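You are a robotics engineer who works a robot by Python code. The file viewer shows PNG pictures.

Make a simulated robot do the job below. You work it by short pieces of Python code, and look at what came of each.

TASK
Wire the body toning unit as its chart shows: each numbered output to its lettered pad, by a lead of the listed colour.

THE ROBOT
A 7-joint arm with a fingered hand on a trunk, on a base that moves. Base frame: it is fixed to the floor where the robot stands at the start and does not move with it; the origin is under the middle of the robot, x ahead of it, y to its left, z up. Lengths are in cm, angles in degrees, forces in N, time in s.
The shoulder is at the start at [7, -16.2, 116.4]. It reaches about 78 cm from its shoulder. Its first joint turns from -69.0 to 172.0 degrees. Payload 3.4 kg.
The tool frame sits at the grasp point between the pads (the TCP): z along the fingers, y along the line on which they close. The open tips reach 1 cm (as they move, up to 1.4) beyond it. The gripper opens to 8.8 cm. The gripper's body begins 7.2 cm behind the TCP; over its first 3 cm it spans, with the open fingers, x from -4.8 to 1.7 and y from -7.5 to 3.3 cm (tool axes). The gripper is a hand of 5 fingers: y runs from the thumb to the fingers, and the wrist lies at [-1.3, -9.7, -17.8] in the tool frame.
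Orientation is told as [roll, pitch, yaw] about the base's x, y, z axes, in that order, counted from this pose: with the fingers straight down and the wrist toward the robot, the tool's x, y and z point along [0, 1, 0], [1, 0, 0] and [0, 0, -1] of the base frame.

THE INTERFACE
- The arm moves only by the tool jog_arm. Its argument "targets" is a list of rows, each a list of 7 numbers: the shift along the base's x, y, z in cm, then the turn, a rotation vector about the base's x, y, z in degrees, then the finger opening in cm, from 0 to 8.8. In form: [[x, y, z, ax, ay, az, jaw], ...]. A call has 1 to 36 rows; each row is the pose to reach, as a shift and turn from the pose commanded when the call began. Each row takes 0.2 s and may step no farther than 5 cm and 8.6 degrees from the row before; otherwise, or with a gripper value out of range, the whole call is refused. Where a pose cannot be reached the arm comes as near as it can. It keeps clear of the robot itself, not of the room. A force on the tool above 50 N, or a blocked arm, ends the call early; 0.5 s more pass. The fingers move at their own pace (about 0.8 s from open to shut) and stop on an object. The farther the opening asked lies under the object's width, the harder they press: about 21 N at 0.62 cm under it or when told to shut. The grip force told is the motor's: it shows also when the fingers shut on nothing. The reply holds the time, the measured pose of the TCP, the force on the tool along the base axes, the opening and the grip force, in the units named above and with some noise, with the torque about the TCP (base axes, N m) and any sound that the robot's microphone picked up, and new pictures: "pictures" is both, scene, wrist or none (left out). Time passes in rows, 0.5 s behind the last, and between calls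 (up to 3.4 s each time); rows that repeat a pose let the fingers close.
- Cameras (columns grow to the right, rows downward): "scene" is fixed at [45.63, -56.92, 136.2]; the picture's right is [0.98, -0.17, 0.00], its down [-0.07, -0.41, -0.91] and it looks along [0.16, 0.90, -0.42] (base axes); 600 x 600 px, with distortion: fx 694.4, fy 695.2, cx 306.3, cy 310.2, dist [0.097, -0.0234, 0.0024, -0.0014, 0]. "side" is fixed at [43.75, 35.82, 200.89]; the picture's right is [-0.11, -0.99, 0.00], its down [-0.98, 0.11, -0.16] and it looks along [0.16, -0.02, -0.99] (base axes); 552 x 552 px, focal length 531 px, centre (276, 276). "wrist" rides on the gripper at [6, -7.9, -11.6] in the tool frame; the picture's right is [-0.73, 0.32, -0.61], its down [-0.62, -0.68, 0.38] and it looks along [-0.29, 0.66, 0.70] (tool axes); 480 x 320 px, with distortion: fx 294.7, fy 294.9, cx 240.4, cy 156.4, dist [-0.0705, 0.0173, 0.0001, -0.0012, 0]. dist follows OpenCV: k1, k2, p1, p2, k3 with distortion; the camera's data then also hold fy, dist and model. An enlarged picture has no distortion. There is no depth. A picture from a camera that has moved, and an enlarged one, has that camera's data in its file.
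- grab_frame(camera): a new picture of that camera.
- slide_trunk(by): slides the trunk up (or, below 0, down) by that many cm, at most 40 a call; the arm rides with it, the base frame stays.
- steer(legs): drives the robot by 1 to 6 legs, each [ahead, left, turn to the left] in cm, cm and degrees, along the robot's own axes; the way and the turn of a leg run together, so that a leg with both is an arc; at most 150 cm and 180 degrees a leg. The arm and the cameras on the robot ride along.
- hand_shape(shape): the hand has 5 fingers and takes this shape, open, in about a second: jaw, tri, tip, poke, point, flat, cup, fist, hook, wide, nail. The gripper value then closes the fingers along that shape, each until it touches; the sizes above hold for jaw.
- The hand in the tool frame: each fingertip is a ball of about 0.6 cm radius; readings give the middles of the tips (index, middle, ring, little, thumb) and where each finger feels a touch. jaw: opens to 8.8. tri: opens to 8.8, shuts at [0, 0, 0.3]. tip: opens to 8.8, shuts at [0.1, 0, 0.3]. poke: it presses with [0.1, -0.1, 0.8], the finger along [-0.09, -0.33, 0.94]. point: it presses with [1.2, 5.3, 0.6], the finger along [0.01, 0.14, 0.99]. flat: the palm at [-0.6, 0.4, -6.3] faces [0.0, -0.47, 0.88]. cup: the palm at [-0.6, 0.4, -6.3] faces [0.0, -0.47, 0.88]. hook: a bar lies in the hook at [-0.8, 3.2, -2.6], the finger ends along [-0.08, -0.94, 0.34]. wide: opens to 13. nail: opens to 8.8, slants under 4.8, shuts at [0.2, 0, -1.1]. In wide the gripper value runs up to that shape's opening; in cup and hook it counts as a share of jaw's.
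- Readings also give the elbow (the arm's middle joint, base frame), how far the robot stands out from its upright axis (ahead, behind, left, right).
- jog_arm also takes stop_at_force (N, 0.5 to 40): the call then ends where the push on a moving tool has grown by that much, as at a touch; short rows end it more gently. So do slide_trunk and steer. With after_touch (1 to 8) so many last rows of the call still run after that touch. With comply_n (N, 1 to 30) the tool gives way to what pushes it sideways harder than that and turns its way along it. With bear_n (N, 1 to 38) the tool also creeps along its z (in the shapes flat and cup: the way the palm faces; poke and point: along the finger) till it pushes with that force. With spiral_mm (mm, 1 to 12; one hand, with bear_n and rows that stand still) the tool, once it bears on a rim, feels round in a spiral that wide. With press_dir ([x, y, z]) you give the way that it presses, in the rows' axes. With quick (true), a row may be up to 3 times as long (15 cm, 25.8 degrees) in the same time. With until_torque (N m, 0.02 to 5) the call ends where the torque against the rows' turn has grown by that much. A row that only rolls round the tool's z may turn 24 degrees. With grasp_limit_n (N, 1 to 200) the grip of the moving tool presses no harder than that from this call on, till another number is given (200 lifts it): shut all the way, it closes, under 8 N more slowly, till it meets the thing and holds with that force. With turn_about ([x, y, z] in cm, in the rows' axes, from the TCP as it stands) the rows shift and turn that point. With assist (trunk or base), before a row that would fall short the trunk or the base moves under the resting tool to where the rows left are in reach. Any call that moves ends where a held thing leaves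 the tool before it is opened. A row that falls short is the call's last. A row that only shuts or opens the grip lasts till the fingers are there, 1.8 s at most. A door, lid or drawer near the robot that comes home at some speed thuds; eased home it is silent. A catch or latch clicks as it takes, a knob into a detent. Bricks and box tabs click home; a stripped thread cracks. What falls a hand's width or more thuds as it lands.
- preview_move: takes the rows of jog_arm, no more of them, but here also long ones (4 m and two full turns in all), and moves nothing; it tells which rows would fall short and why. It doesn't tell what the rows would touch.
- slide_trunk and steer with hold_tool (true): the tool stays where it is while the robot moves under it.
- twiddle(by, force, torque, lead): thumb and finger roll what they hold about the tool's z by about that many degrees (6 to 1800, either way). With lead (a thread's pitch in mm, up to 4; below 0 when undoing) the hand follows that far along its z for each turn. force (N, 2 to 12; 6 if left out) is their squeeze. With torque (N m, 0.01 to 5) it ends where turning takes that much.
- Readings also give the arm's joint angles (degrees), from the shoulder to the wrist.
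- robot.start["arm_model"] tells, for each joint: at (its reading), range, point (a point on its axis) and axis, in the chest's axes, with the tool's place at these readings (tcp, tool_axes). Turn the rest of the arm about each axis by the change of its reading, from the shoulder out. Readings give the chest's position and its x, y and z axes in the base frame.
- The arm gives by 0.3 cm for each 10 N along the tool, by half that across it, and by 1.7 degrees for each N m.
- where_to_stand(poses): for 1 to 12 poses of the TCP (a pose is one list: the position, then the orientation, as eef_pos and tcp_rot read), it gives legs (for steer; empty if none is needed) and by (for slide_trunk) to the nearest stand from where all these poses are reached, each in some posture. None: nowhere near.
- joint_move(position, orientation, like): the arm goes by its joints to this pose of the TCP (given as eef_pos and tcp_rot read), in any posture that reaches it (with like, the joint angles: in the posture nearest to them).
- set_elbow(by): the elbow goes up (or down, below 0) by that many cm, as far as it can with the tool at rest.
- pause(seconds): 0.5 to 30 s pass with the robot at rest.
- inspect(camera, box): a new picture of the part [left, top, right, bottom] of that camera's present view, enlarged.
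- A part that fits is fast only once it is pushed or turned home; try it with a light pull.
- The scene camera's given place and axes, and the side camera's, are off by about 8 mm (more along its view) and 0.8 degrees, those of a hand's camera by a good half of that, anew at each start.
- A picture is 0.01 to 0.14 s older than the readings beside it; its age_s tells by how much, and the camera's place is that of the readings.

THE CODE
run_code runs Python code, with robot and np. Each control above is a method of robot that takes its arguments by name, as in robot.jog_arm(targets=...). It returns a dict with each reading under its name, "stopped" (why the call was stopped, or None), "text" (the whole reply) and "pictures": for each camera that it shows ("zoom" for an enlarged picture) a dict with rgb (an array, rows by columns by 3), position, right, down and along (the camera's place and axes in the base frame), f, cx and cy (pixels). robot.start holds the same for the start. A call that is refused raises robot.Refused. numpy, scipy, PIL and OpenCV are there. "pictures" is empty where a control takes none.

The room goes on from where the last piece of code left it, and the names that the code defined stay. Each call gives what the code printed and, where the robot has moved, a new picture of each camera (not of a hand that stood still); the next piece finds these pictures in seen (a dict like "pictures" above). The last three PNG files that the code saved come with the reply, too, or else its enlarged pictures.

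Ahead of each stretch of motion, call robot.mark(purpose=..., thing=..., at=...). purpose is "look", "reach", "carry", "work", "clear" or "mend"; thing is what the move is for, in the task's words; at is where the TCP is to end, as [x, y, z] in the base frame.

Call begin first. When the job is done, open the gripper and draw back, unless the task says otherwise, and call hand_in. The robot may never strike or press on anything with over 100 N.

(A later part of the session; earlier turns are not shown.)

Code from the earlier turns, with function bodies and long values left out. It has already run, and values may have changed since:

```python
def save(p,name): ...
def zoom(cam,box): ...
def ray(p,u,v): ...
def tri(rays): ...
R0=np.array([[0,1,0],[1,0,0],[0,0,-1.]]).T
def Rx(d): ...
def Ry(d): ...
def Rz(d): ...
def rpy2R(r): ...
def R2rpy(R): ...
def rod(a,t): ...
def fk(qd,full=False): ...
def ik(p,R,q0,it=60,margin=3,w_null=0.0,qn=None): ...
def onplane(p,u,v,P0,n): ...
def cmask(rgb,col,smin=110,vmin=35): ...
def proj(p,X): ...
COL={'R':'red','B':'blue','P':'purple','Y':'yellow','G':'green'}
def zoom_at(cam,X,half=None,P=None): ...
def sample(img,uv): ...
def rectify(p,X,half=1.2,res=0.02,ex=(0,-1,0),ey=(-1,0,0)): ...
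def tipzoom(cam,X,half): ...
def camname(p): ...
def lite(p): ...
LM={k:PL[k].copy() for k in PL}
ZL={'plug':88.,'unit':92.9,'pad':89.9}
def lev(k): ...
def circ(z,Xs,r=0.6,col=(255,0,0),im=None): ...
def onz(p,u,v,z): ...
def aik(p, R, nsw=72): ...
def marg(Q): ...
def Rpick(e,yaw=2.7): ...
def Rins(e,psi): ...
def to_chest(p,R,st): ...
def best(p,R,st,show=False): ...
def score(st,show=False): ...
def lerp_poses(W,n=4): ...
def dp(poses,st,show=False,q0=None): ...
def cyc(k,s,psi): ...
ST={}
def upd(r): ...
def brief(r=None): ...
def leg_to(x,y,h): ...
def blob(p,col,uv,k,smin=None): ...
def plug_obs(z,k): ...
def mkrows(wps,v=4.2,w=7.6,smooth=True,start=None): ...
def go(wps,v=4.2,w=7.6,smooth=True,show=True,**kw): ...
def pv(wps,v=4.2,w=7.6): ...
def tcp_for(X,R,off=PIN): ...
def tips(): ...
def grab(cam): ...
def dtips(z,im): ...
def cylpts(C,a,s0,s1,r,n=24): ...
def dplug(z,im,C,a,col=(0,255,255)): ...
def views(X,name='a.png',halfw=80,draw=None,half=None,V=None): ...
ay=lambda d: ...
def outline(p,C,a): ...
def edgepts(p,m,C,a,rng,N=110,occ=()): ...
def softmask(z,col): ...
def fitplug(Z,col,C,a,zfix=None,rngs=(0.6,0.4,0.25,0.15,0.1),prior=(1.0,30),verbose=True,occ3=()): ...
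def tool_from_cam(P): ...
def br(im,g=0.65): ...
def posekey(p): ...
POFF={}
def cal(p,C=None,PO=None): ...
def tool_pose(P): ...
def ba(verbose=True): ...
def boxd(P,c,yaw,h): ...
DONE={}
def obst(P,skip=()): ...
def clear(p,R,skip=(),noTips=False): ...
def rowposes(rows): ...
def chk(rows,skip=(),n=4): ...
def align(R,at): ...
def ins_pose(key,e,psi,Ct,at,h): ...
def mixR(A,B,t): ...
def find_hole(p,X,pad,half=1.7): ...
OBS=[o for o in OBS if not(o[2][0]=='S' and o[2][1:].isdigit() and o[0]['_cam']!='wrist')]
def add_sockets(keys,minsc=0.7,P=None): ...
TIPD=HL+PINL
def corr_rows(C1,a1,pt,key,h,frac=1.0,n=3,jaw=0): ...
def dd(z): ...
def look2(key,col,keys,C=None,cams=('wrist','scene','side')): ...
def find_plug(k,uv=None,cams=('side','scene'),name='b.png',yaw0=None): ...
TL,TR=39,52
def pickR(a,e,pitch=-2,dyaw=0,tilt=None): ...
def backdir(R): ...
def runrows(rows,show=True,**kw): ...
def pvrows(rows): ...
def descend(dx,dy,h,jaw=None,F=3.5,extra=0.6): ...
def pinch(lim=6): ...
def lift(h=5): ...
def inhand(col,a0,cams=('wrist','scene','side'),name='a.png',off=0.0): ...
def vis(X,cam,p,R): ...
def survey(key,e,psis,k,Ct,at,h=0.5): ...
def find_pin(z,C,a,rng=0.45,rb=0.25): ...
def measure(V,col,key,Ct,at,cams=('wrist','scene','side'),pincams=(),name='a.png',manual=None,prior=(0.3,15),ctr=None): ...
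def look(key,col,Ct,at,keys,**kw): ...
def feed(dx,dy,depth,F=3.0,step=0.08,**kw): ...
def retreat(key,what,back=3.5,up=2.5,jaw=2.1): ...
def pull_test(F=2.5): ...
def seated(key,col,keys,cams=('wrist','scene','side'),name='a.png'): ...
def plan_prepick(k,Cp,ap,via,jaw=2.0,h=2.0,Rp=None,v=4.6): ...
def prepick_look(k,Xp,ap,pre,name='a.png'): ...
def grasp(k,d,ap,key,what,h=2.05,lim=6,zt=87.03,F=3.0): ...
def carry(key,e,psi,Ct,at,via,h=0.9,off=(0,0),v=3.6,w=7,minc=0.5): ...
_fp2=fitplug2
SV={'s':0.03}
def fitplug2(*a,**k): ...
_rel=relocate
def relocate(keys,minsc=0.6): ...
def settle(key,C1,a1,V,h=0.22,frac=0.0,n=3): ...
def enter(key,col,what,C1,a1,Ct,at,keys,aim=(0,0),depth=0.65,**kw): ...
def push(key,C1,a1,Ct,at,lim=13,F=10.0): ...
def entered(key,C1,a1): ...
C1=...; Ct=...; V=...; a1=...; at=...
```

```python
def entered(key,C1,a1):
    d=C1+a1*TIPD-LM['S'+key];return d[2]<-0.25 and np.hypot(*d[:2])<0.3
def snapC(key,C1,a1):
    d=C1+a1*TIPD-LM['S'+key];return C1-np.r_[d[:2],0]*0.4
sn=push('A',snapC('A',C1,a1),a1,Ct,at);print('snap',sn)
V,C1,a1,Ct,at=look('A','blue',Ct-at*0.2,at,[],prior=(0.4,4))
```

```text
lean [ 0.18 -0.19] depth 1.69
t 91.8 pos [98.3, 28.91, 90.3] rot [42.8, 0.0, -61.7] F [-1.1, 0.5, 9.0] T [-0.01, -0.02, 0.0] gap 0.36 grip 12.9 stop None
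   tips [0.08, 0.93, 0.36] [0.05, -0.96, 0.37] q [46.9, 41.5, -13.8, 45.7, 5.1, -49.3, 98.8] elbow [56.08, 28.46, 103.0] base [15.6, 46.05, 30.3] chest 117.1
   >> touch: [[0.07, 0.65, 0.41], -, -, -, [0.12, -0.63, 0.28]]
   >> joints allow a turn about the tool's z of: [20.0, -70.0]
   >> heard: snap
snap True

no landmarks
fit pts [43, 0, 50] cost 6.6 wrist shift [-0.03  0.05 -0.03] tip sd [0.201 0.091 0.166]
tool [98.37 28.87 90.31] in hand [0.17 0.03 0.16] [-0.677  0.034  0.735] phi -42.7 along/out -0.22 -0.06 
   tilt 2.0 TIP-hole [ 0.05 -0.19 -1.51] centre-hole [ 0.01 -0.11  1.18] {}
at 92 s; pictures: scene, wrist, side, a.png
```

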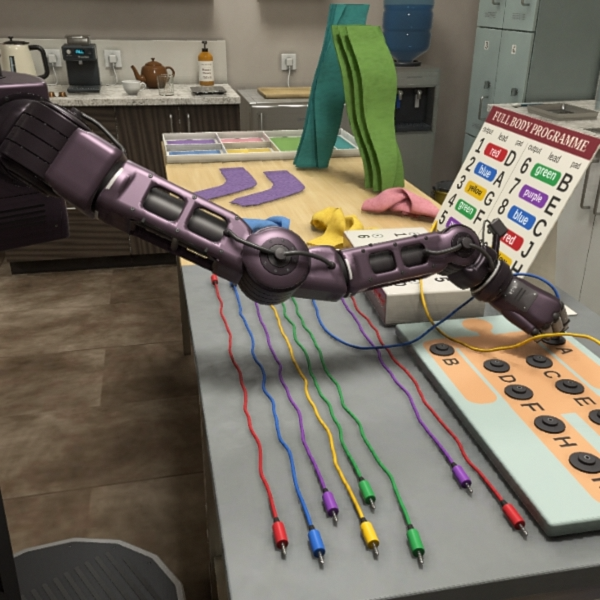

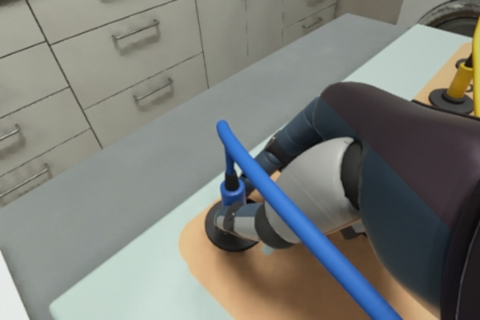

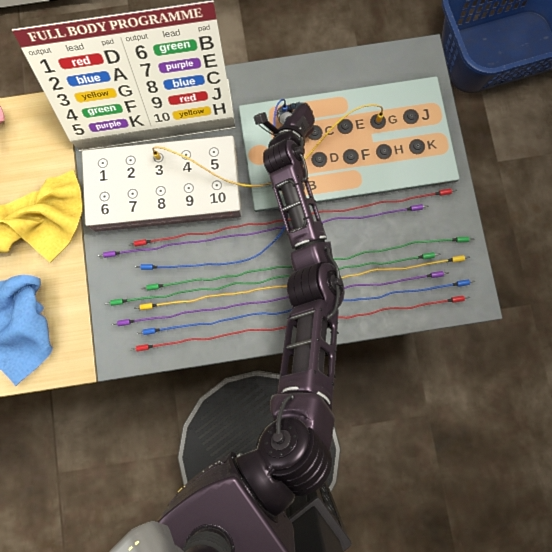

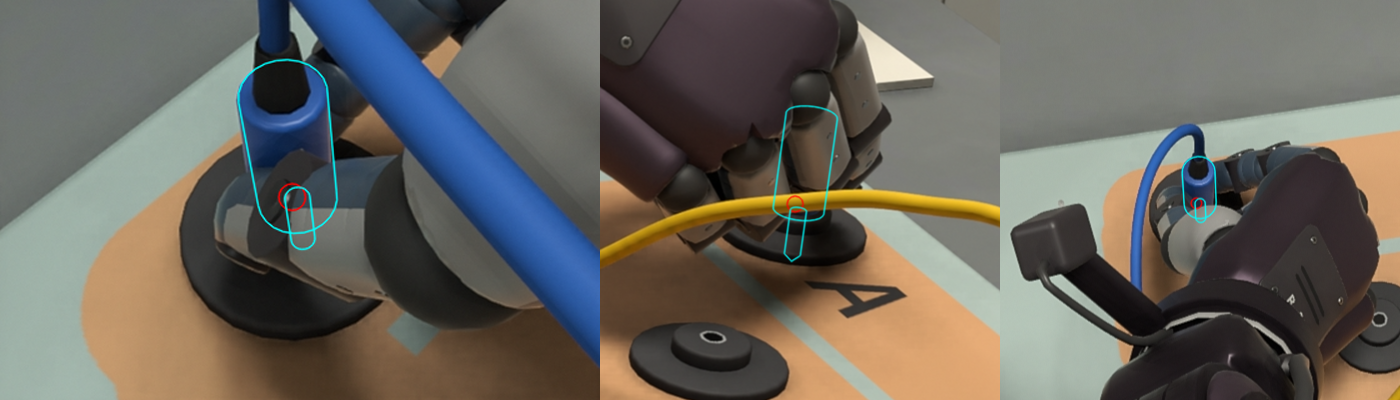

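```python
pull_test();retreat('A','blue lead, plug in pad A',back=3.0,up=3.5);brief()
seated('A','blue',['A','C']);DONE['A']='B2'
Cp,ap=find_plug('B2L',(146,267))
```

```text
pull: F [-1.0, 0.1, -7.7] pos [98.48, 29.18, 90.72]  []
t 97.3 pos [95.74, 27.54, 94.81] rot [42.4, 0.2, -61.7] F [-0.2, 0.3, 0.0] T [0.0, -0.01, -0.01] gap 2.19 grip 0.1 stop None
   tips [-0.03, 1.74, 0.31] [-0.14, -1.73, 0.24] q [39.4, 47.5, -9.4, 64.6, 9.9, -62.1, 98.2] elbow [54.5, 24.09, 102.49] base [15.6, 46.05, 30.3] chest 116.98
   >> joints allow a turn about the tool's z of: [50.0, -100.0]
A 0.28 [-0.12 -0.65]; C 0.25 [ 0.6  -0.94]; 
no landmarks
fit pts [52, 53, 18] cost 11.9 wrist shift [-0.02  0.06 -0.05] tip sd [0.05  0.043 0.024]
SEATED? A centre-hole [-0.02  0.05  1.26] tilt 0.9
fit blue [67.41 62.97 86.24] [0.094 0.985 0.147] pts [109, 0] cost/pt 0.59
B2L [67.41 62.97 86.24] yaw 84.5 was [68.97 62.59 86.92]
at 97 s; pictures: scene, wrist, side, a.png, b.png
```

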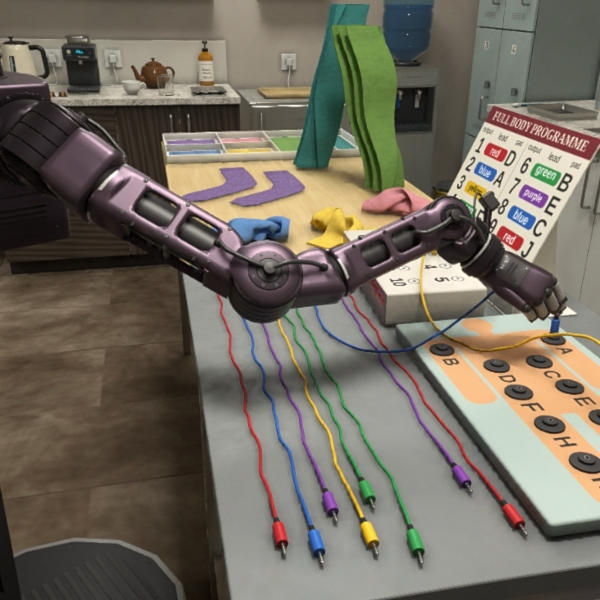

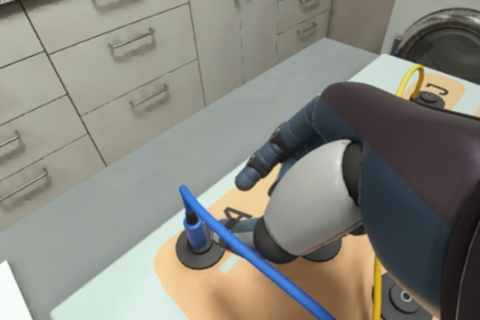

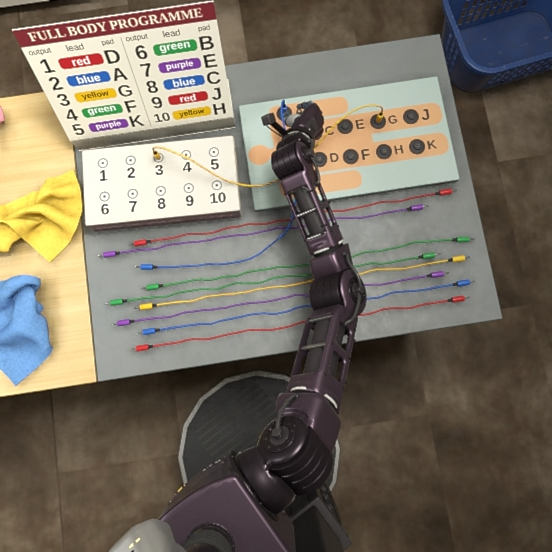

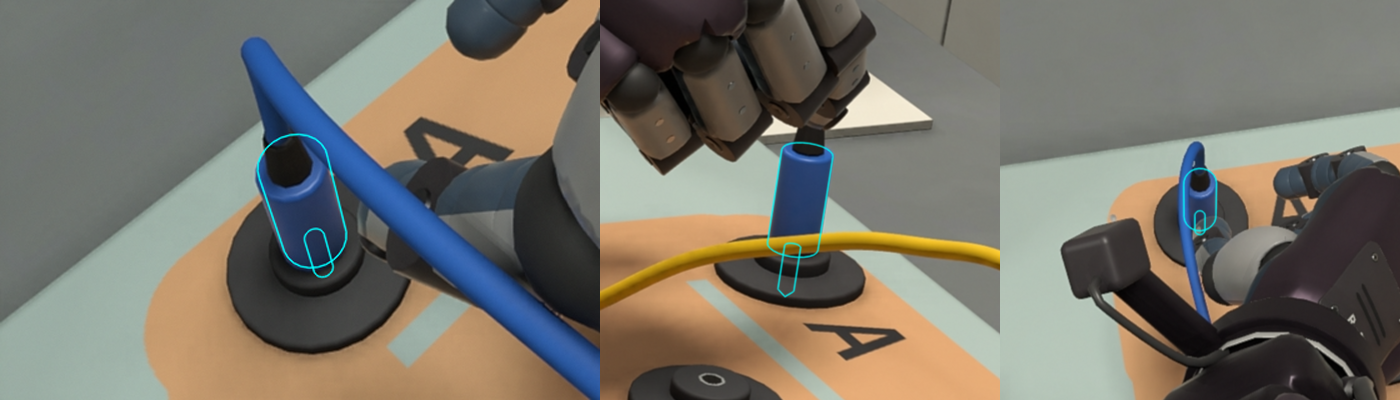

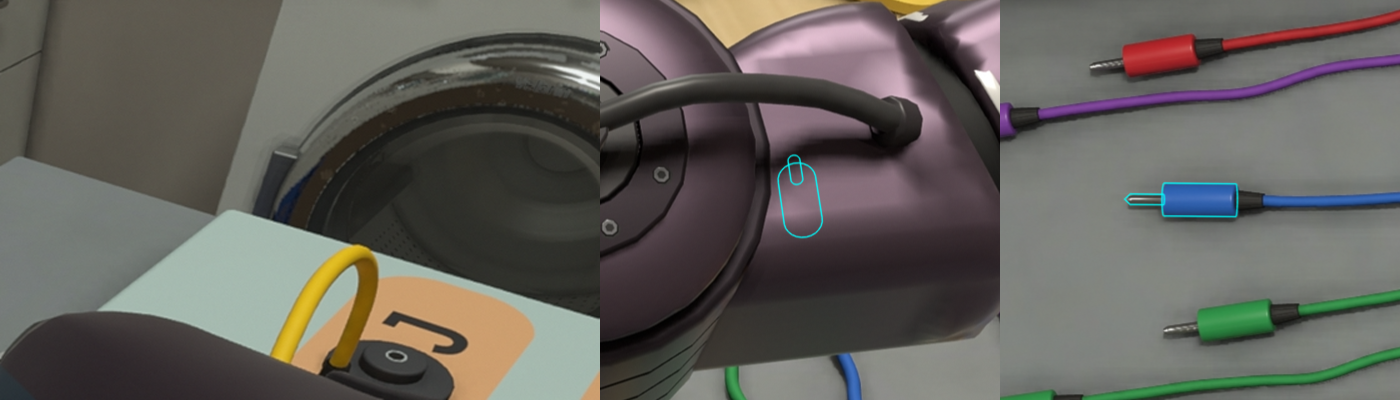

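```python
def pull_test(F=2.5):
    Fz=ST['r']['ft_force'][2];D=max(Fz,0)/12+0.3;N=max(3,int(np.ceil(D/0.2)));rows=[[0,0,D*i/N,0,0,0,0] for i in range(1,N+1)]
    r=runrows(rows,show=False,stop_at_force=F);print('pull: F',r['ft_force'],'pos',r['eef_pos'],(r['stopped'] or '')[:18],[l for l in r['text'].split('\n') if 'heard' in l]);return r
Cp,ap=find_plug('B2L',(146,267),cams=('side',),name=None)
rows,ok,Xp,Rp,pre=plan_prepick('B2L',Cp,ap,[(ST['p']+[-2.5,-2.2,3],0.0),(ST['p']+[-8,-1,9.5],0.1),((72,48,102),0.8)])
if ok:
    robot.mark(purpose='reach',thing='blue lead, plug for output 2',at=tcp_for(Xp,Rp).round(1).tolist())
    runrows(rows);Cp,ap2=find_plug('B2L',(146,267),cams=('side',),name=None) if False else (Cp,ap);d=prepick_look('B2L',Xp,ap,pre)
```

```text
fit blue [67.27 62.76 86.92] [ 0.119  0.993 -0.   ] pts [100] cost/pt 0.5
B2L [67.27 62.76 86.92] yaw 83.2 was [68.97 62.59 86.92]
clearance [(1.97, 'table', 'tTip', 15), (5.89, 'unit', 'iPIP', 15), (6.64, 'plugA', 'tTip', 0), (8.11, 'padC', 'iTip', 0)]
16 rows ok
at pick [(0.71, 'table', 'lPIP'), (5.89, 'unit', 'iPIP'), (9.0, 'board', 'iTip')]
t 101.5 pos [67.42, 62.54, 88.94] rot [39.0, -1.9, -7.2] F [0.0, 0.5, 0.0] T [0.02, 0.03, -0.02] gap 2.11 grip 0.0 stop None
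   tips [-0.04, 1.63, 0.25] [-0.14, -1.73, 0.24] q [32.6, 43.5, -49.7, 118.6, 9.7, -71.2, 109.7] elbow [52.11, 26.23, 97.62] base [15.6, 46.05, 30.3] chest 116.98
   >> joints allow a turn about the tool's z of: [10.0, -350.0]
cam tool [67.45 62.43 88.91] reading [67.42 62.54 88.94] to go [-0.2   0.05  0.19]
at 102 s; pictures: scene, wrist, side, a.png
```

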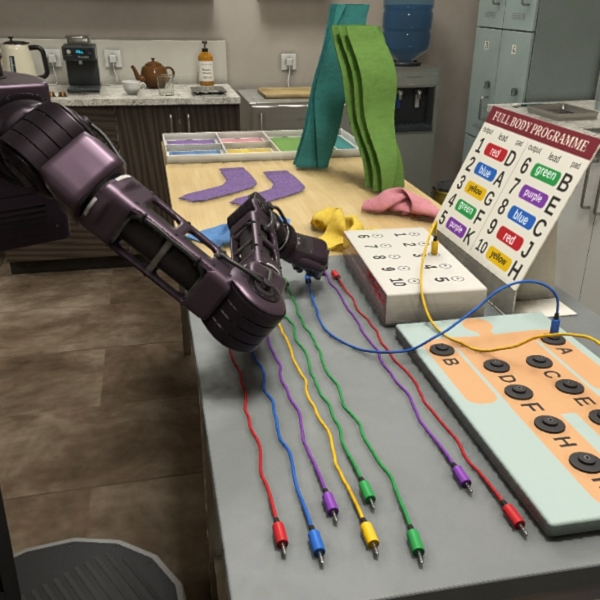

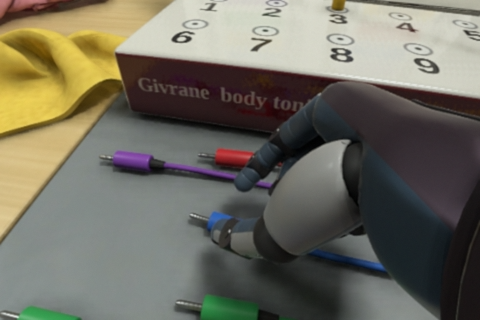

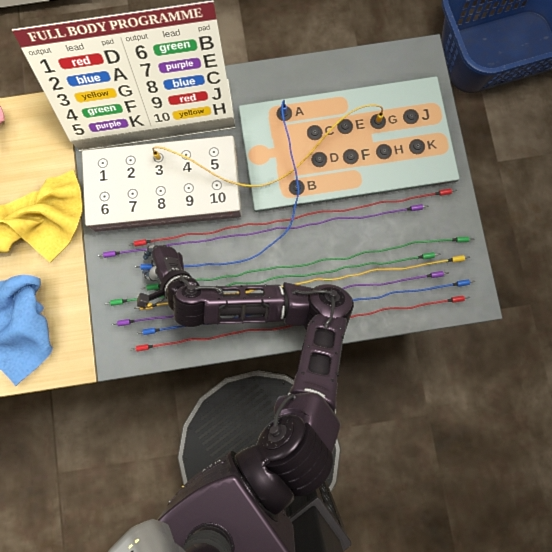

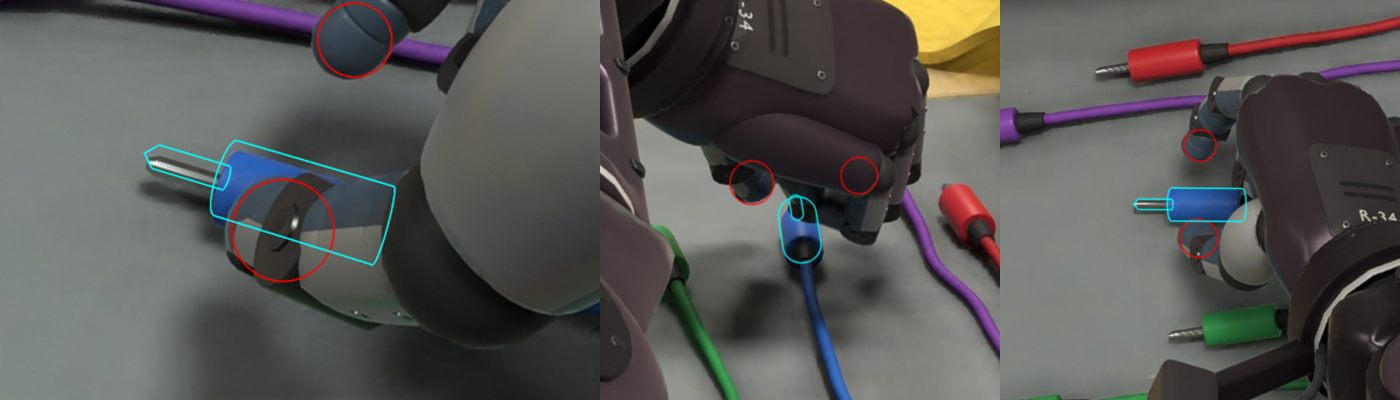

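```python
upd(robot.set_elbow(by=14));brief()
d=prepick_look('B2L',Xp,ap,pre,name=None)
o=grasp('B2L',d,ap,'2','blue lead, plug for output 2',h=ST['p'][2]-87.05)
if o:
    Ct,at=o;survey('2','L',range(40,101,15),'B2L',Ct,at)
```

```text
t 103.3 pos [67.39, 62.55, 88.92] rot [39.3, -1.8, -7.0] F [-0.4, 0.0, -0.1] T [0.03, 0.04, -0.01] gap 2.11 grip 0.1 stop None
   tips [-0.04, 1.63, 0.25] [-0.14, -1.73, 0.24] q [79.8, 49.5, -110.4, 118.7, 11.3, -64.2, 149.6] elbow [59.15, 28.01, 111.89] base [15.6, 46.05, 30.3] chest 116.88
cam tool [67.48 62.49 88.87] reading [67.39 62.55 88.92] to go [-0.2   0.01  0.23]
t 105.7 pos [67.12, 62.46, 87.2] rot [39.1, -1.9, -7.2] F [-0.1, 0.6, 0.4] T [0.01, 0.0, 0.0] gap 2.1 grip 0.1 stop stopped in row 10: the force on the tool changed by as much as was asked; the commanded pose now lies on the row's line, as far along as the tool got
   tips [-0.04, 1.63, 0.25] [0.02, -1.77, 0.26] q [76.6, 48.8, -110.1, 117.1, 8.4, -63.9, 150.7] elbow [59.04, 28.02, 110.66] base [15.6, 46.05, 30.3] chest 116.89
   >> joints allow a turn about the tool's z of: [60.0, -70.0]
   >> stopped in row 10: the force on the tool changed by as much as was asked; the commanded pose now lies on the row's line, as far along as the tool got
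t 107.3 pos [67.12, 62.45, 87.21] rot [39.1, -2.0, -7.2] F [-0.1, 0.1, 0.6] T [-0.01, 0.01, 0.01] gap 0.82 grip 6.3 stop None
   tips [0.13, 0.87, 0.43] [-0.03, -1.24, 0.19] q [76.6, 48.7, -110.1, 117.2, 8.4, -63.9, 150.7] elbow [59.04, 28.02, 110.66] base [15.6, 46.05, 30.3] chest 116.89
   >> mean force: [-0.09, -0.17, 0.04]
   >> touch: [[-0.06, 0.43, 0.34], -, -, -, [-0.12, -0.67, 0.31]]
   >> joints allow a turn about the tool's z of: [60.0, -70.0]
t 108.7 pos [67.1, 62.5, 91.16] rot [39.1, -2.0, -7.2] F [0.2, 0.3, 0.8] T [0.0, 0.0, 0.0] gap 0.82 grip 6.0 stop None
   tips [0.13, 0.87, 0.43] [-0.03, -1.24, 0.19] q [81.0, 50.8, -107.6, 121.7, 14.8, -66.3, 146.6] elbow [59.18, 27.14, 112.47] base [15.6, 46.05, 30.3] chest 116.89
   >> touch: [[-0.05, 0.51, 0.39], -, -, -, [-0.15, -0.65, 0.37]]
   >> joints allow a turn about the tool's z of: [50.0, -70.0]
fit blue [67.12 62.83 90.65] [ 0.085  0.996 -0.003] pts [65, 9, 82] cost/pt 0.75
in hand [-0.05 -0.04  0.62] [ 0.775 -0.039  0.631] phi 50.9 along 0.11 out 0.3 span 2.13
40 margin 20 scene tip/base 1.85 0.73 side tip/top -0.31 0.91 [(1.4, 'unit', 'tIP'), (4.57, 'chart', 'mPIP')]
55 margin 26 scene tip/base 1.75 0.59 side tip/top -0.56 0.91 [(1.4, 'unit', 'tIP'), (4.38, 'plug3', 'tIP')]
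70 margin 27 scene tip/base 1.67 0.47 side tip/top -0.54 0.48 [(1.4, 'unit', 'tIP'), (3.6, 'plug3', 'tIP')]
85 margin 27 scene tip/base 1.63 0.41 side tip/top -0.14 -0.06 [(1.4, 'unit', 'tIP'), (2.84, 'plug3', 'tIP')]
100 margin 27 scene tip/base 1.65 0.44 side tip/top -1.05 -0.41 [(1.4, 'unit', 'tIP'), (2.17, 'plug3', 'tIP')]
at 109 s; pictures: scene, wrist, side, a.png
```

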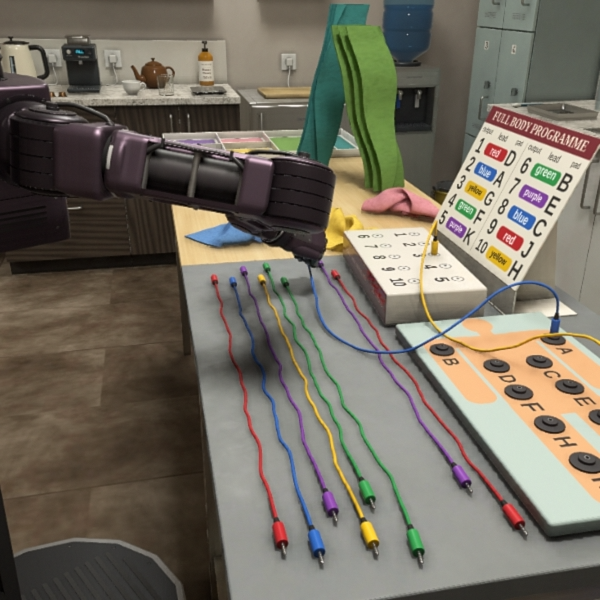

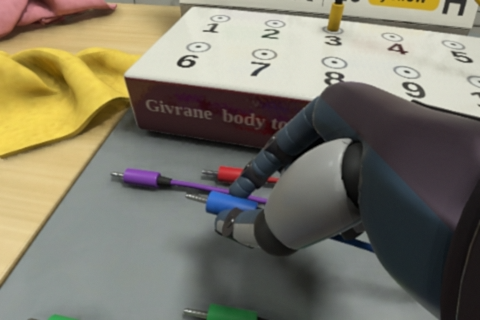

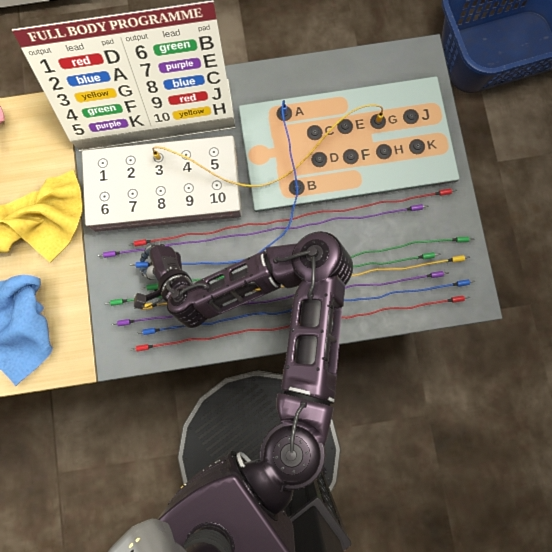

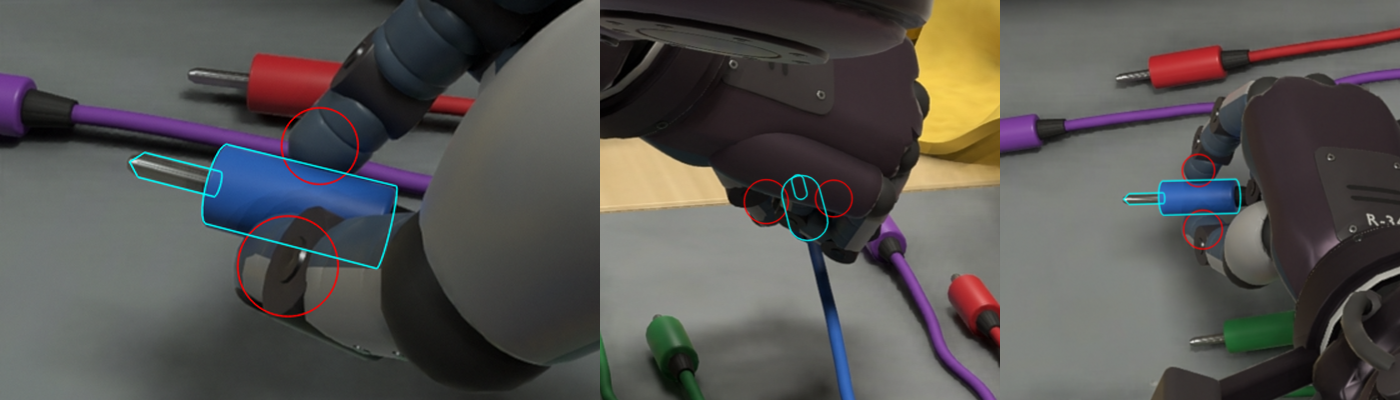

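```python
if carry('2','L',55,Ct,at,[((71,62.5,97.5),0.25)]):
    V,C1,a1,Ct,at=look('2','blue',Ct,at,['1','2','7','6','8'],pincams=('scene','wrist'))
```

```text
clearance [(2.94, 'unit', 'tTip', 17), (3.84, 'plug3', 'tTip', 17), (5.23, 'chart', 'rPIP', 17), (5.58, 'table', 'tTip', 0)]
18 rows ok
t 111.9 pos [84.83, 64.15, 99.38] rot [-36.0, -9.6, 45.2] F [-0.3, 0.5, 0.0] T [0.01, 0.02, 0.02] gap 0.03 grip 2.7 stop stopped in row 14: the held thing left the tool; the commanded pose is now the measured one
   tips [0.06, 0.46, 0.36] [0.03, -0.71, 0.33] q [105.0, 26.4, -125.4, 77.7, 44.9, -54.2, 54.2] elbow [59.96, 39.94, 122.31] base [15.6, 46.05, 30.3] chest 116.48
   >> joints allow a turn about the tool's z of: [60.0, -70.0]
   >> stopped in row 14: the held thing left the tool; the commanded pose is now the measured one
1 0.93 [-0.07 -0.06]; 2 0.29 [-0.07 -0.04]; 7 0.91 [-0.07 -0.03]; 6 0.91 [-0.08 -0.05]; 
wrist offset [-0.05  0.04 -0.04 -0.    0.02  0.02] cost 0.4
fit pts [0, 0, 0] cost 0.0 wrist shift [0. 0. 0.] tip sd [0.762 0.742 0.361]
fit pts [0, 0, 0] cost 6.4 wrist shift [-0.02 -0.01 -0.04] tip sd [0.022 0.041 0.043]
tool [84.82 64.15 99.29] in hand [-0.24 -0.53  0.4 ] [0.775 0.084 0.627] phi 51.0 along/out -0.22 0.22 
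   tilt 20.8 TIP-hole [-5.07  1.12  4.32] centre-hole [-5.04  0.17  6.84] {'scene': 0.54, 'wrist': 0.8}
at 112 s; pictures: scene, wrist, side, a.png
```

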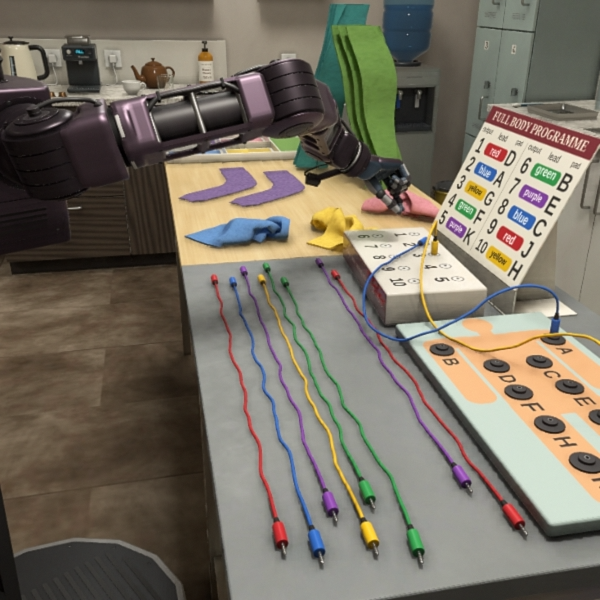

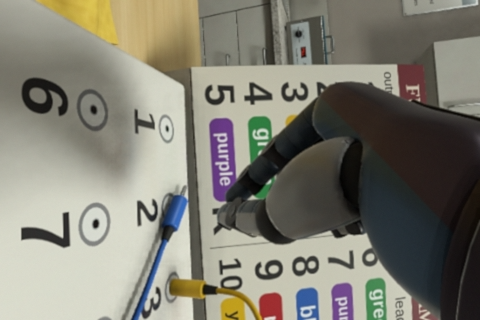

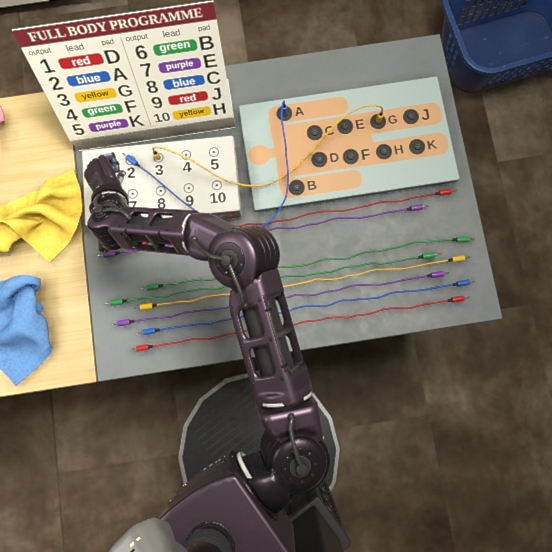

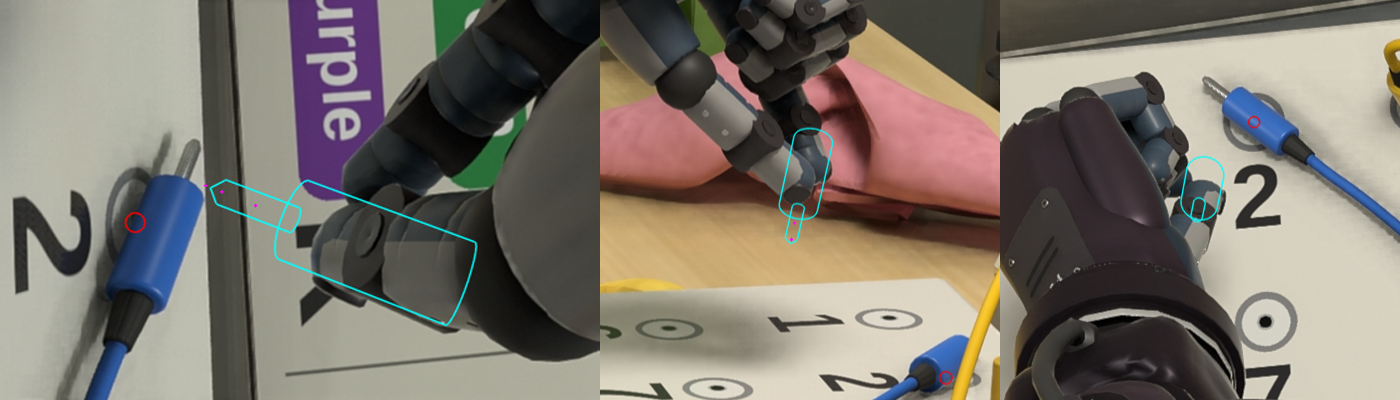

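```python
MISHAPS=['blue lead plug slipped out of the pinch and fell about 6 cm onto the unit top']
V=views(LM['S2']+[0,0,0.6],name=None);relocate(['1','6','7'])
Cp,ap,sh=fitplug2(V,'blue',LM['S2']+[0,0,0.62],ay(45),prior=(0.5,15));print(Cp.round(2),ap.round(3),np.degrees(np.arctan2(ap[1],ap[0])),Cp[2]-ZL['unit'])
views(Cp,V=V,draw=lambda z,im:dplug(z,im,Cp,ap))
ap[2]=0;ap/=np.linalg.norm(ap)
def pickR(a,e,pitch=None,dyaw=0,tilt=None):
    yaw=np.degrees(np.arctan2(a[1],a[0]))+(-90 if e=='L' else 90);pitch=(1 if e=='L' else -1) if pitch is None else pitch
    return Rz(yaw+dyaw)@Ry(pitch)@(Rx(tilt or TL) if e=='L' else Rx(-(tilt or TR)))@R0
Rp=pickR(ap,'L');Xp=Cp.copy();pre=tcp_for(Xp+[0,0,2.0],Rp)
wp=[(np.array([84.5,65,101]),mixR(ST['R'],Rp,0.5),2.0),(pre+[-1.5,0.8,4.5],Rp,2.0),(pre,Rp,2.0,2.0)]
rows=mkrows(wp);chk(rows);pvrows(rows);print(clear(pre-[0,0,2],Rp,noTips=True)[:3])
```

```text
1 0.93 [-0.07 -0.06]; 6 0.91 [-0.08 -0.05]; 7 0.91 [-0.07 -0.03]; 
wrist offset [-0.05  0.04 -0.04 -0.    0.02  0.02] cost 0.4
fit pts [96, 57, 94] cost 16.4 wrist shift [ 0.01  0.   -0.01] tip sd [0.022 0.022 0.024]
[89.56 62.93 92.84] [ 0.698  0.716 -0.007] 45.735846471963775 0.6093222132577125
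clearance [(0.38, 'plug3', 'rPIP', 17), (1.99, 'unit', 'tTip', 17), (5.11, 'chart', 'iDIP', 17), (7.97, 'table', 'tTip', 17)]
18 rows ok
[(0.39, 'plug3', 'rPIP'), (0.57, 'unit', 'lPIP'), (5.11, 'chart', 'iDIP')]
at 112 s; pictures: scene, wrist, side, a.png
```

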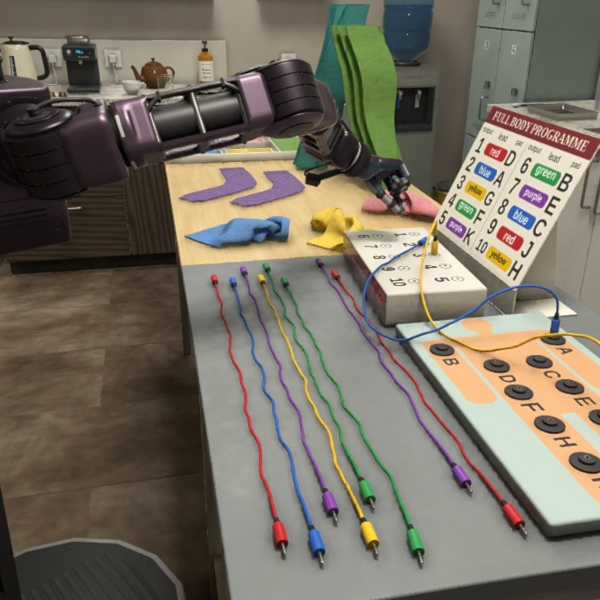

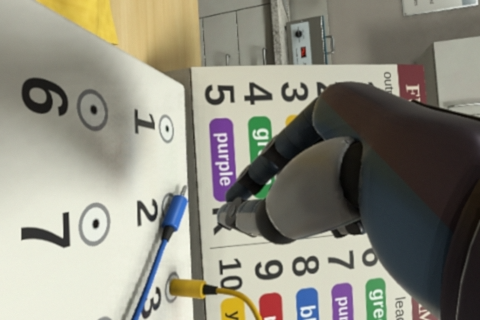

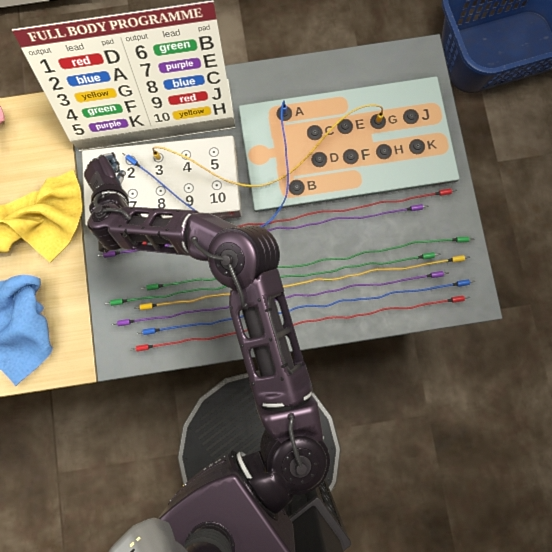

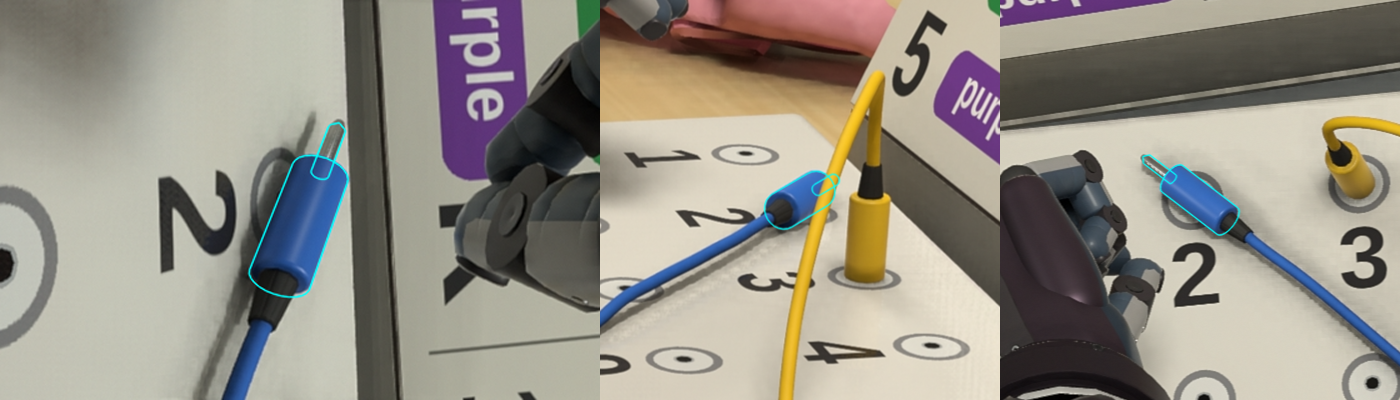

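```python
Rp=pickR(ap,'L',pitch=0,dyaw=-6);pre=tcp_for(Xp+[0,0,2.0],Rp)
wp=[(np.array([84.5,65.5,100.5]),mixR(ST['R'],Rp,0.55),2.0),(pre+[-1.8,1.5,3.5],Rp,2.0),(pre,Rp,2.0,2.0)]
rows=mkrows(wp);c=chk(rows)
if c>0.5 and pvrows(rows):
    robot.mark(purpose='mend',thing='blue lead, plug for output 2',at=tcp_for(Xp,Rp).round(1).tolist())
    runrows(rows);d=prepick_look('B2L',Xp,ap,pre)
```

```text
clearance [(0.73, 'plug3', 'mPIP', 17), (1.96, 'unit', 'tTip', 17), (5.32, 'chart', 'iDIP', 17), (7.94, 'table', 'tTip', 17)]
18 rows ok
t 116.0 pos [89.34, 62.85, 94.91] rot [39.0, 0.3, -49.7] F [0.5, -0.5, 0.2] T [0.06, 0.02, 0.02] gap 2.07 grip 0.0 stop None
   tips [-0.04, 1.55, 0.33] [-0.02, -1.67, 0.16] q [86.9, 26.1, -103.4, 60.6, 41.0, -69.1, 145.3] elbow [60.01, 40.57, 114.13] base [15.6, 46.05, 30.3] chest 116.5
   >> joints allow a turn about the tool's z of: [40.0, -100.0]
cam tool [89.42 62.88 94.92] reading [89.34 62.85 94.91] to go [ 0.   -0.08  0.13]
at 116 s; pictures: scene, wrist, side, a.png
```

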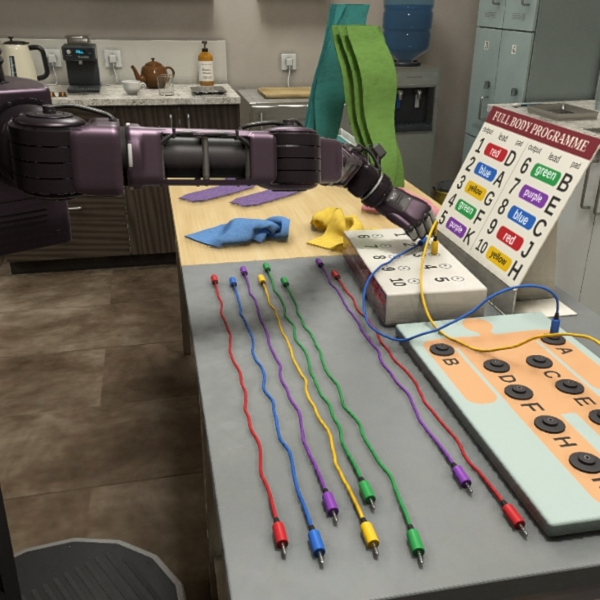

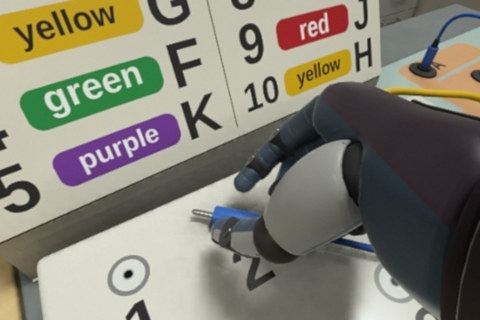

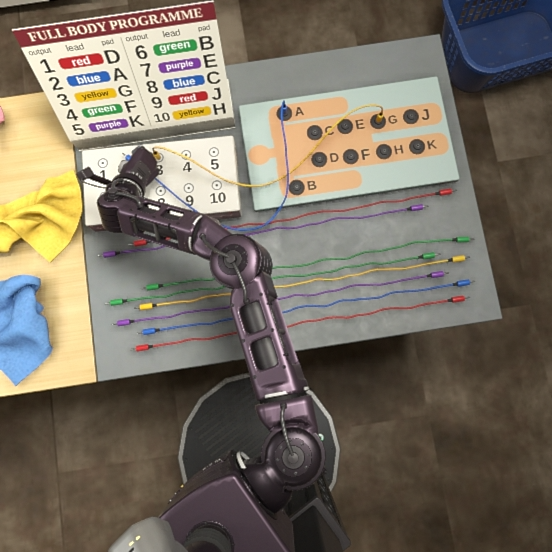

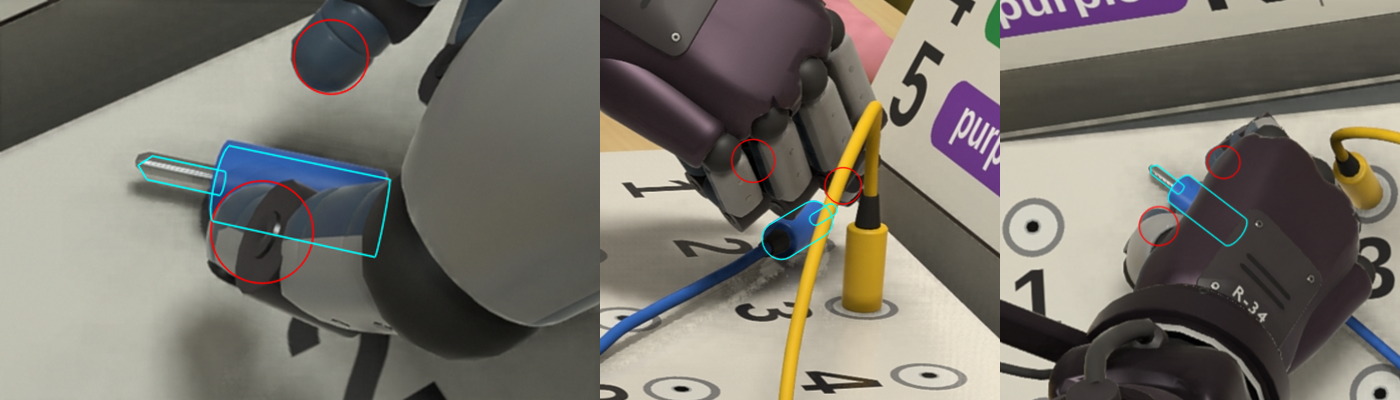

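```python
import re,ast
def touch_out(at):
    r=ST['r'];l=[x for x in r['text'].split('\n') if x.startswith('touch')]
    if not l:return None
    T=ast.literal_eval(re.sub(r'-(?=[,\]])','None',l[0].split(':',1)[1].strip()));F=np.array(r['fingertips'])
    if T[0] is None or T[4] is None:return None
    n=np.cross([0,1,0],at);n*=np.sign(n[2]);return round(float(((np.array(T[0])-F[0])@n+(np.array(T[4])-F[4])@n)/2*2.2),2)
def grasp(k,d,ap,key,what,zt=87.03,lim=6,F=3.0,pre_n=3.5,lim2=10,hl=4):
    r=descend(d[0],d[1],ST['p'][2]-zt,F=F)
    if r['stopped'] is None or abs(r['eef_pos'][2]-zt)>0.4:
        print('UNEXPECTED touch height');views(ST['p'],draw=dtips);return None
    dz=-max(0,pre_n-r['ft_force'][2])/17
    r=runrows([[0,0,dz,0,0,0,ST['jaw']]]*(1 if dz<-0.06 else 0)+[[0,0,dz,0,0,0,0]]*2,grasp_limit_n=lim)
    F_=np.array(r['fingertips']);sp=np.linalg.norm(F_[0]-F_[4]);at=ST['R'].T@ap;o1=touch_out(at);print('span',sp.round(2),'touch out',o1)
    if not 1.65<sp<2.5:
        print('UNEXPECTED span',sp);views(ST['p'],draw=dtips);return None
    robot.mark(purpose='carry',thing=what,at=(LM['S'+key]+[0,0,1.6]).round(1).tolist())
    runrows([[0,0,z,0,0,0,0] for z in np.array([0.1,0.26,0.46,0.7,1.0])*hl],grasp_limit_n=lim2);print('touch out',touch_out(at))
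    return inhand(COL[k[0]],ap)
o=grasp('B2L',d,ap,'2','blue lead, plug for output 2',zt=93.0,hl=3)
```

```text
t 118.2 pos [89.3, 62.8, 93.25] rot [39.0, 0.3, -49.7] F [0.7, -0.5, -0.4] T [-0.01, 0.03, -0.03] gap 2.12 grip 0.0 stop stopped in row 9: the force on the tool changed by as much as was asked; the commanded pose now lies on the row's line, as far along as the tool got
   tips [-0.04, 1.55, 0.33] [-0.02, -1.67, 0.16] q [85.4, 25.5, -104.9, 59.3, 40.5, -67.2, 147.0] elbow [60.15, 40.89, 113.69] base [15.6, 46.05, 30.3] chest 116.72
   >> touch: [-, -, -, -, [-0.49, -1.74, 0.87]]
   >> joints allow a turn about the tool's z of: [40.0, -100.0]
   >> stopped in row 9: the force on the tool changed by as much as was asked; the commanded pose now lies on the row's line, as far along as the tool got
t 119.7 pos [89.32, 62.62, 93.03] rot [39.0, 0.1, -49.7] F [-0.2, 0.3, 4.8] T [-0.03, -0.04, 0.0] gap 1.09 grip 5.9 stop None
   tips [0.12, 0.99, 0.33] [0.11, -1.03, 0.19] q [85.1, 25.3, -104.8, 58.8, 40.2, -66.9, 147.0] elbow [59.98, 41.42, 113.58] base [15.6, 46.05, 30.3] chest 116.66
   >> mean force: [0.12, -0.14, 4.86]
   >> touch: [[-0.05, 0.79, 0.58], -, -, -, [0.06, -0.65, 0.42]]
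   >> joints allow a turn about the tool's z of: [40.0, -100.0]
span 2.02 touch out 0.56
t 121.2 pos [89.36, 62.69, 95.85] rot [39.0, 0.2, -50.2] F [-0.6, 0.2, -0.1] T [0.01, 0.0, -0.02] gap 0.82 grip 4.8 stop None
   tips [0.12, 0.99, 0.33] [0.04, -1.02, 0.22] q [87.7, 26.4, -103.3, 61.2, 41.4, -70.1, 145.1] elbow [60.32, 40.76, 114.83] base [15.6, 46.05, 30.3] chest 116.69
   >> touch: [[0.04, 0.56, 0.29], -, -, -, [0.05, -0.68, 0.3]]
   >> joints allow a turn about the tool's z of: [40.0, -100.0]
touch out 0.08
fit blue [89.54 62.76 95.66] [0.725 0.688 0.036] pts [62, 17, 53] cost/pt 1.02
in hand [-0.04  0.02  0.36] [ 0.799 -0.064  0.598] phi 53.2 along -0.05 out 0.14 span 2.01
at 121 s; pictures: scene, wrist, side, a.png
```

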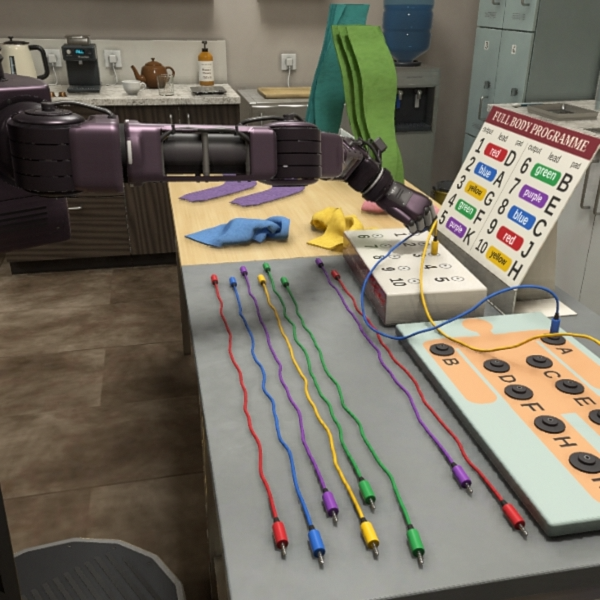

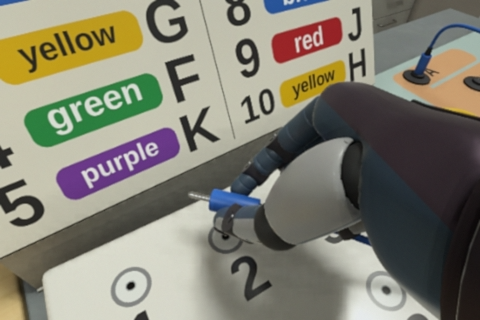

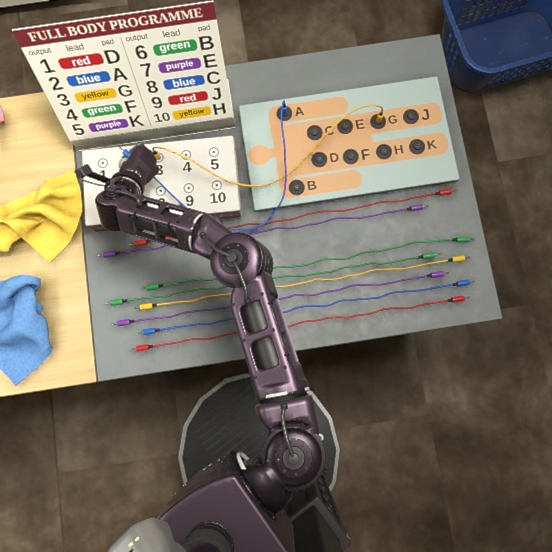

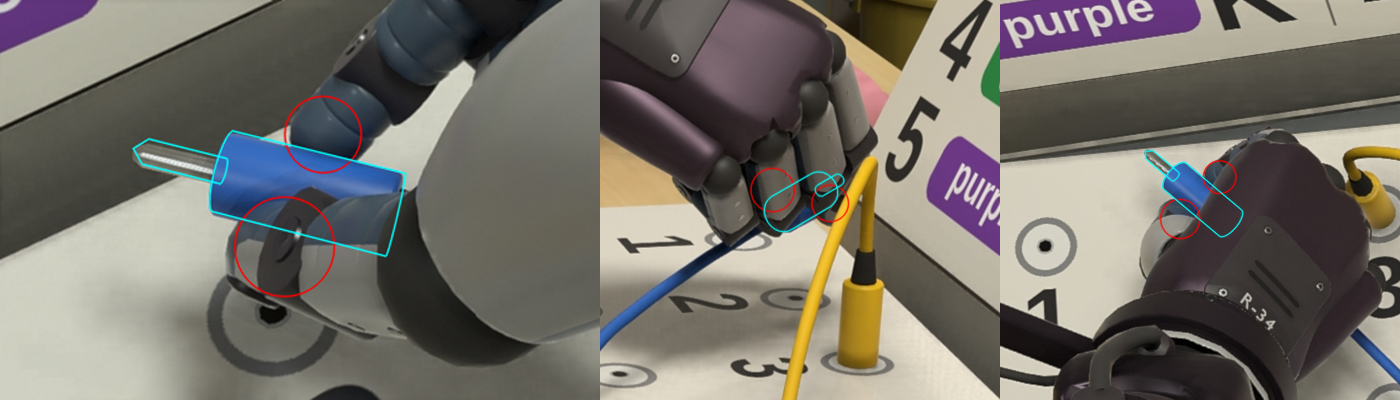

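```python
Ct,at=o
ph,Rh=ins_pose('2','L',52,Ct,at,0.9)
wp=[(np.array([88.6,64.0,97.2]),mixR(ST['R'],Rh,0.3),0),(ph+[-0.3,0.3,0.9],mixR(ST['R'],Rh,0.92),0),(ph,Rh,0,0.8)]
rows=mkrows(wp,v=3,w=7.4);c=chk(rows)
if c>0.5 and pvrows(rows):
    runrows(rows);print('touch out',touch_out(at))
    V,C1,a1,Ct,at=look('2','blue',Ct,at,['1','2','7','6','8'],pincams=('scene','wrist'))
```

```text
clearance [(1.25, 'plug3', 'rPIP', 0), (2.73, 'unit', 'tTip', 18), (4.98, 'chart', 'mPIP', 11), (8.71, 'table', 'tTip', 18)]
19 rows ok
t 125.5 pos [89.53, 63.69, 96.01] rot [-53.2, -3.7, 52.6] F [-0.3, 0.6, 0.6] T [0.01, 0.0, -0.01] gap 0.89 grip 4.3 stop None
   tips [0.12, 0.99, 0.33] [0.25, -1.08, 0.28] q [94.3, 21.0, -123.9, 61.6, 34.2, -51.7, 40.6] elbow [59.96, 43.14, 117.9] base [15.6, 46.05, 30.3] chest 116.92
   >> touch: [[0.02, 0.7, 0.24], -, -, -, [0.26, -0.47, 0.36]]
   >> joints allow a turn about the tool's z of: [60.0, -50.0]
touch out 0.05
1 0.73 [0.09 0.03]; 2 0.65 [0.1 0. ]; 7 0.9 [ 0.12 -0.02]; 6 0.84 [0.1  0.01]; 
wrist offset [ 0.05  0.03  0.07 -0.01 -0.02 -0.03] cost 1.2
fit pts [64, 74, 41] cost 18.1 wrist shift [ 0.   -0.01 -0.  ] tip sd [0.041 0.052 0.018]
fit pts [63, 65, 24] cost 13.0 wrist shift [-0.    0.01 -0.01] tip sd [0.015 0.025 0.016]
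tool [89.56 63.66 96.09] in hand [-0.01  0.02  0.39] [0.79  0.051 0.611] phi 52.3 along/out -0.1 0.19 
   tilt 6.6 TIP-hole [0.22 0.36 0.97] centre-hole [-0.    0.14  3.64] {'scene': 5.71, 'wrist': 3.07}
at 126 s; pictures: scene, wrist, side, a.png
```

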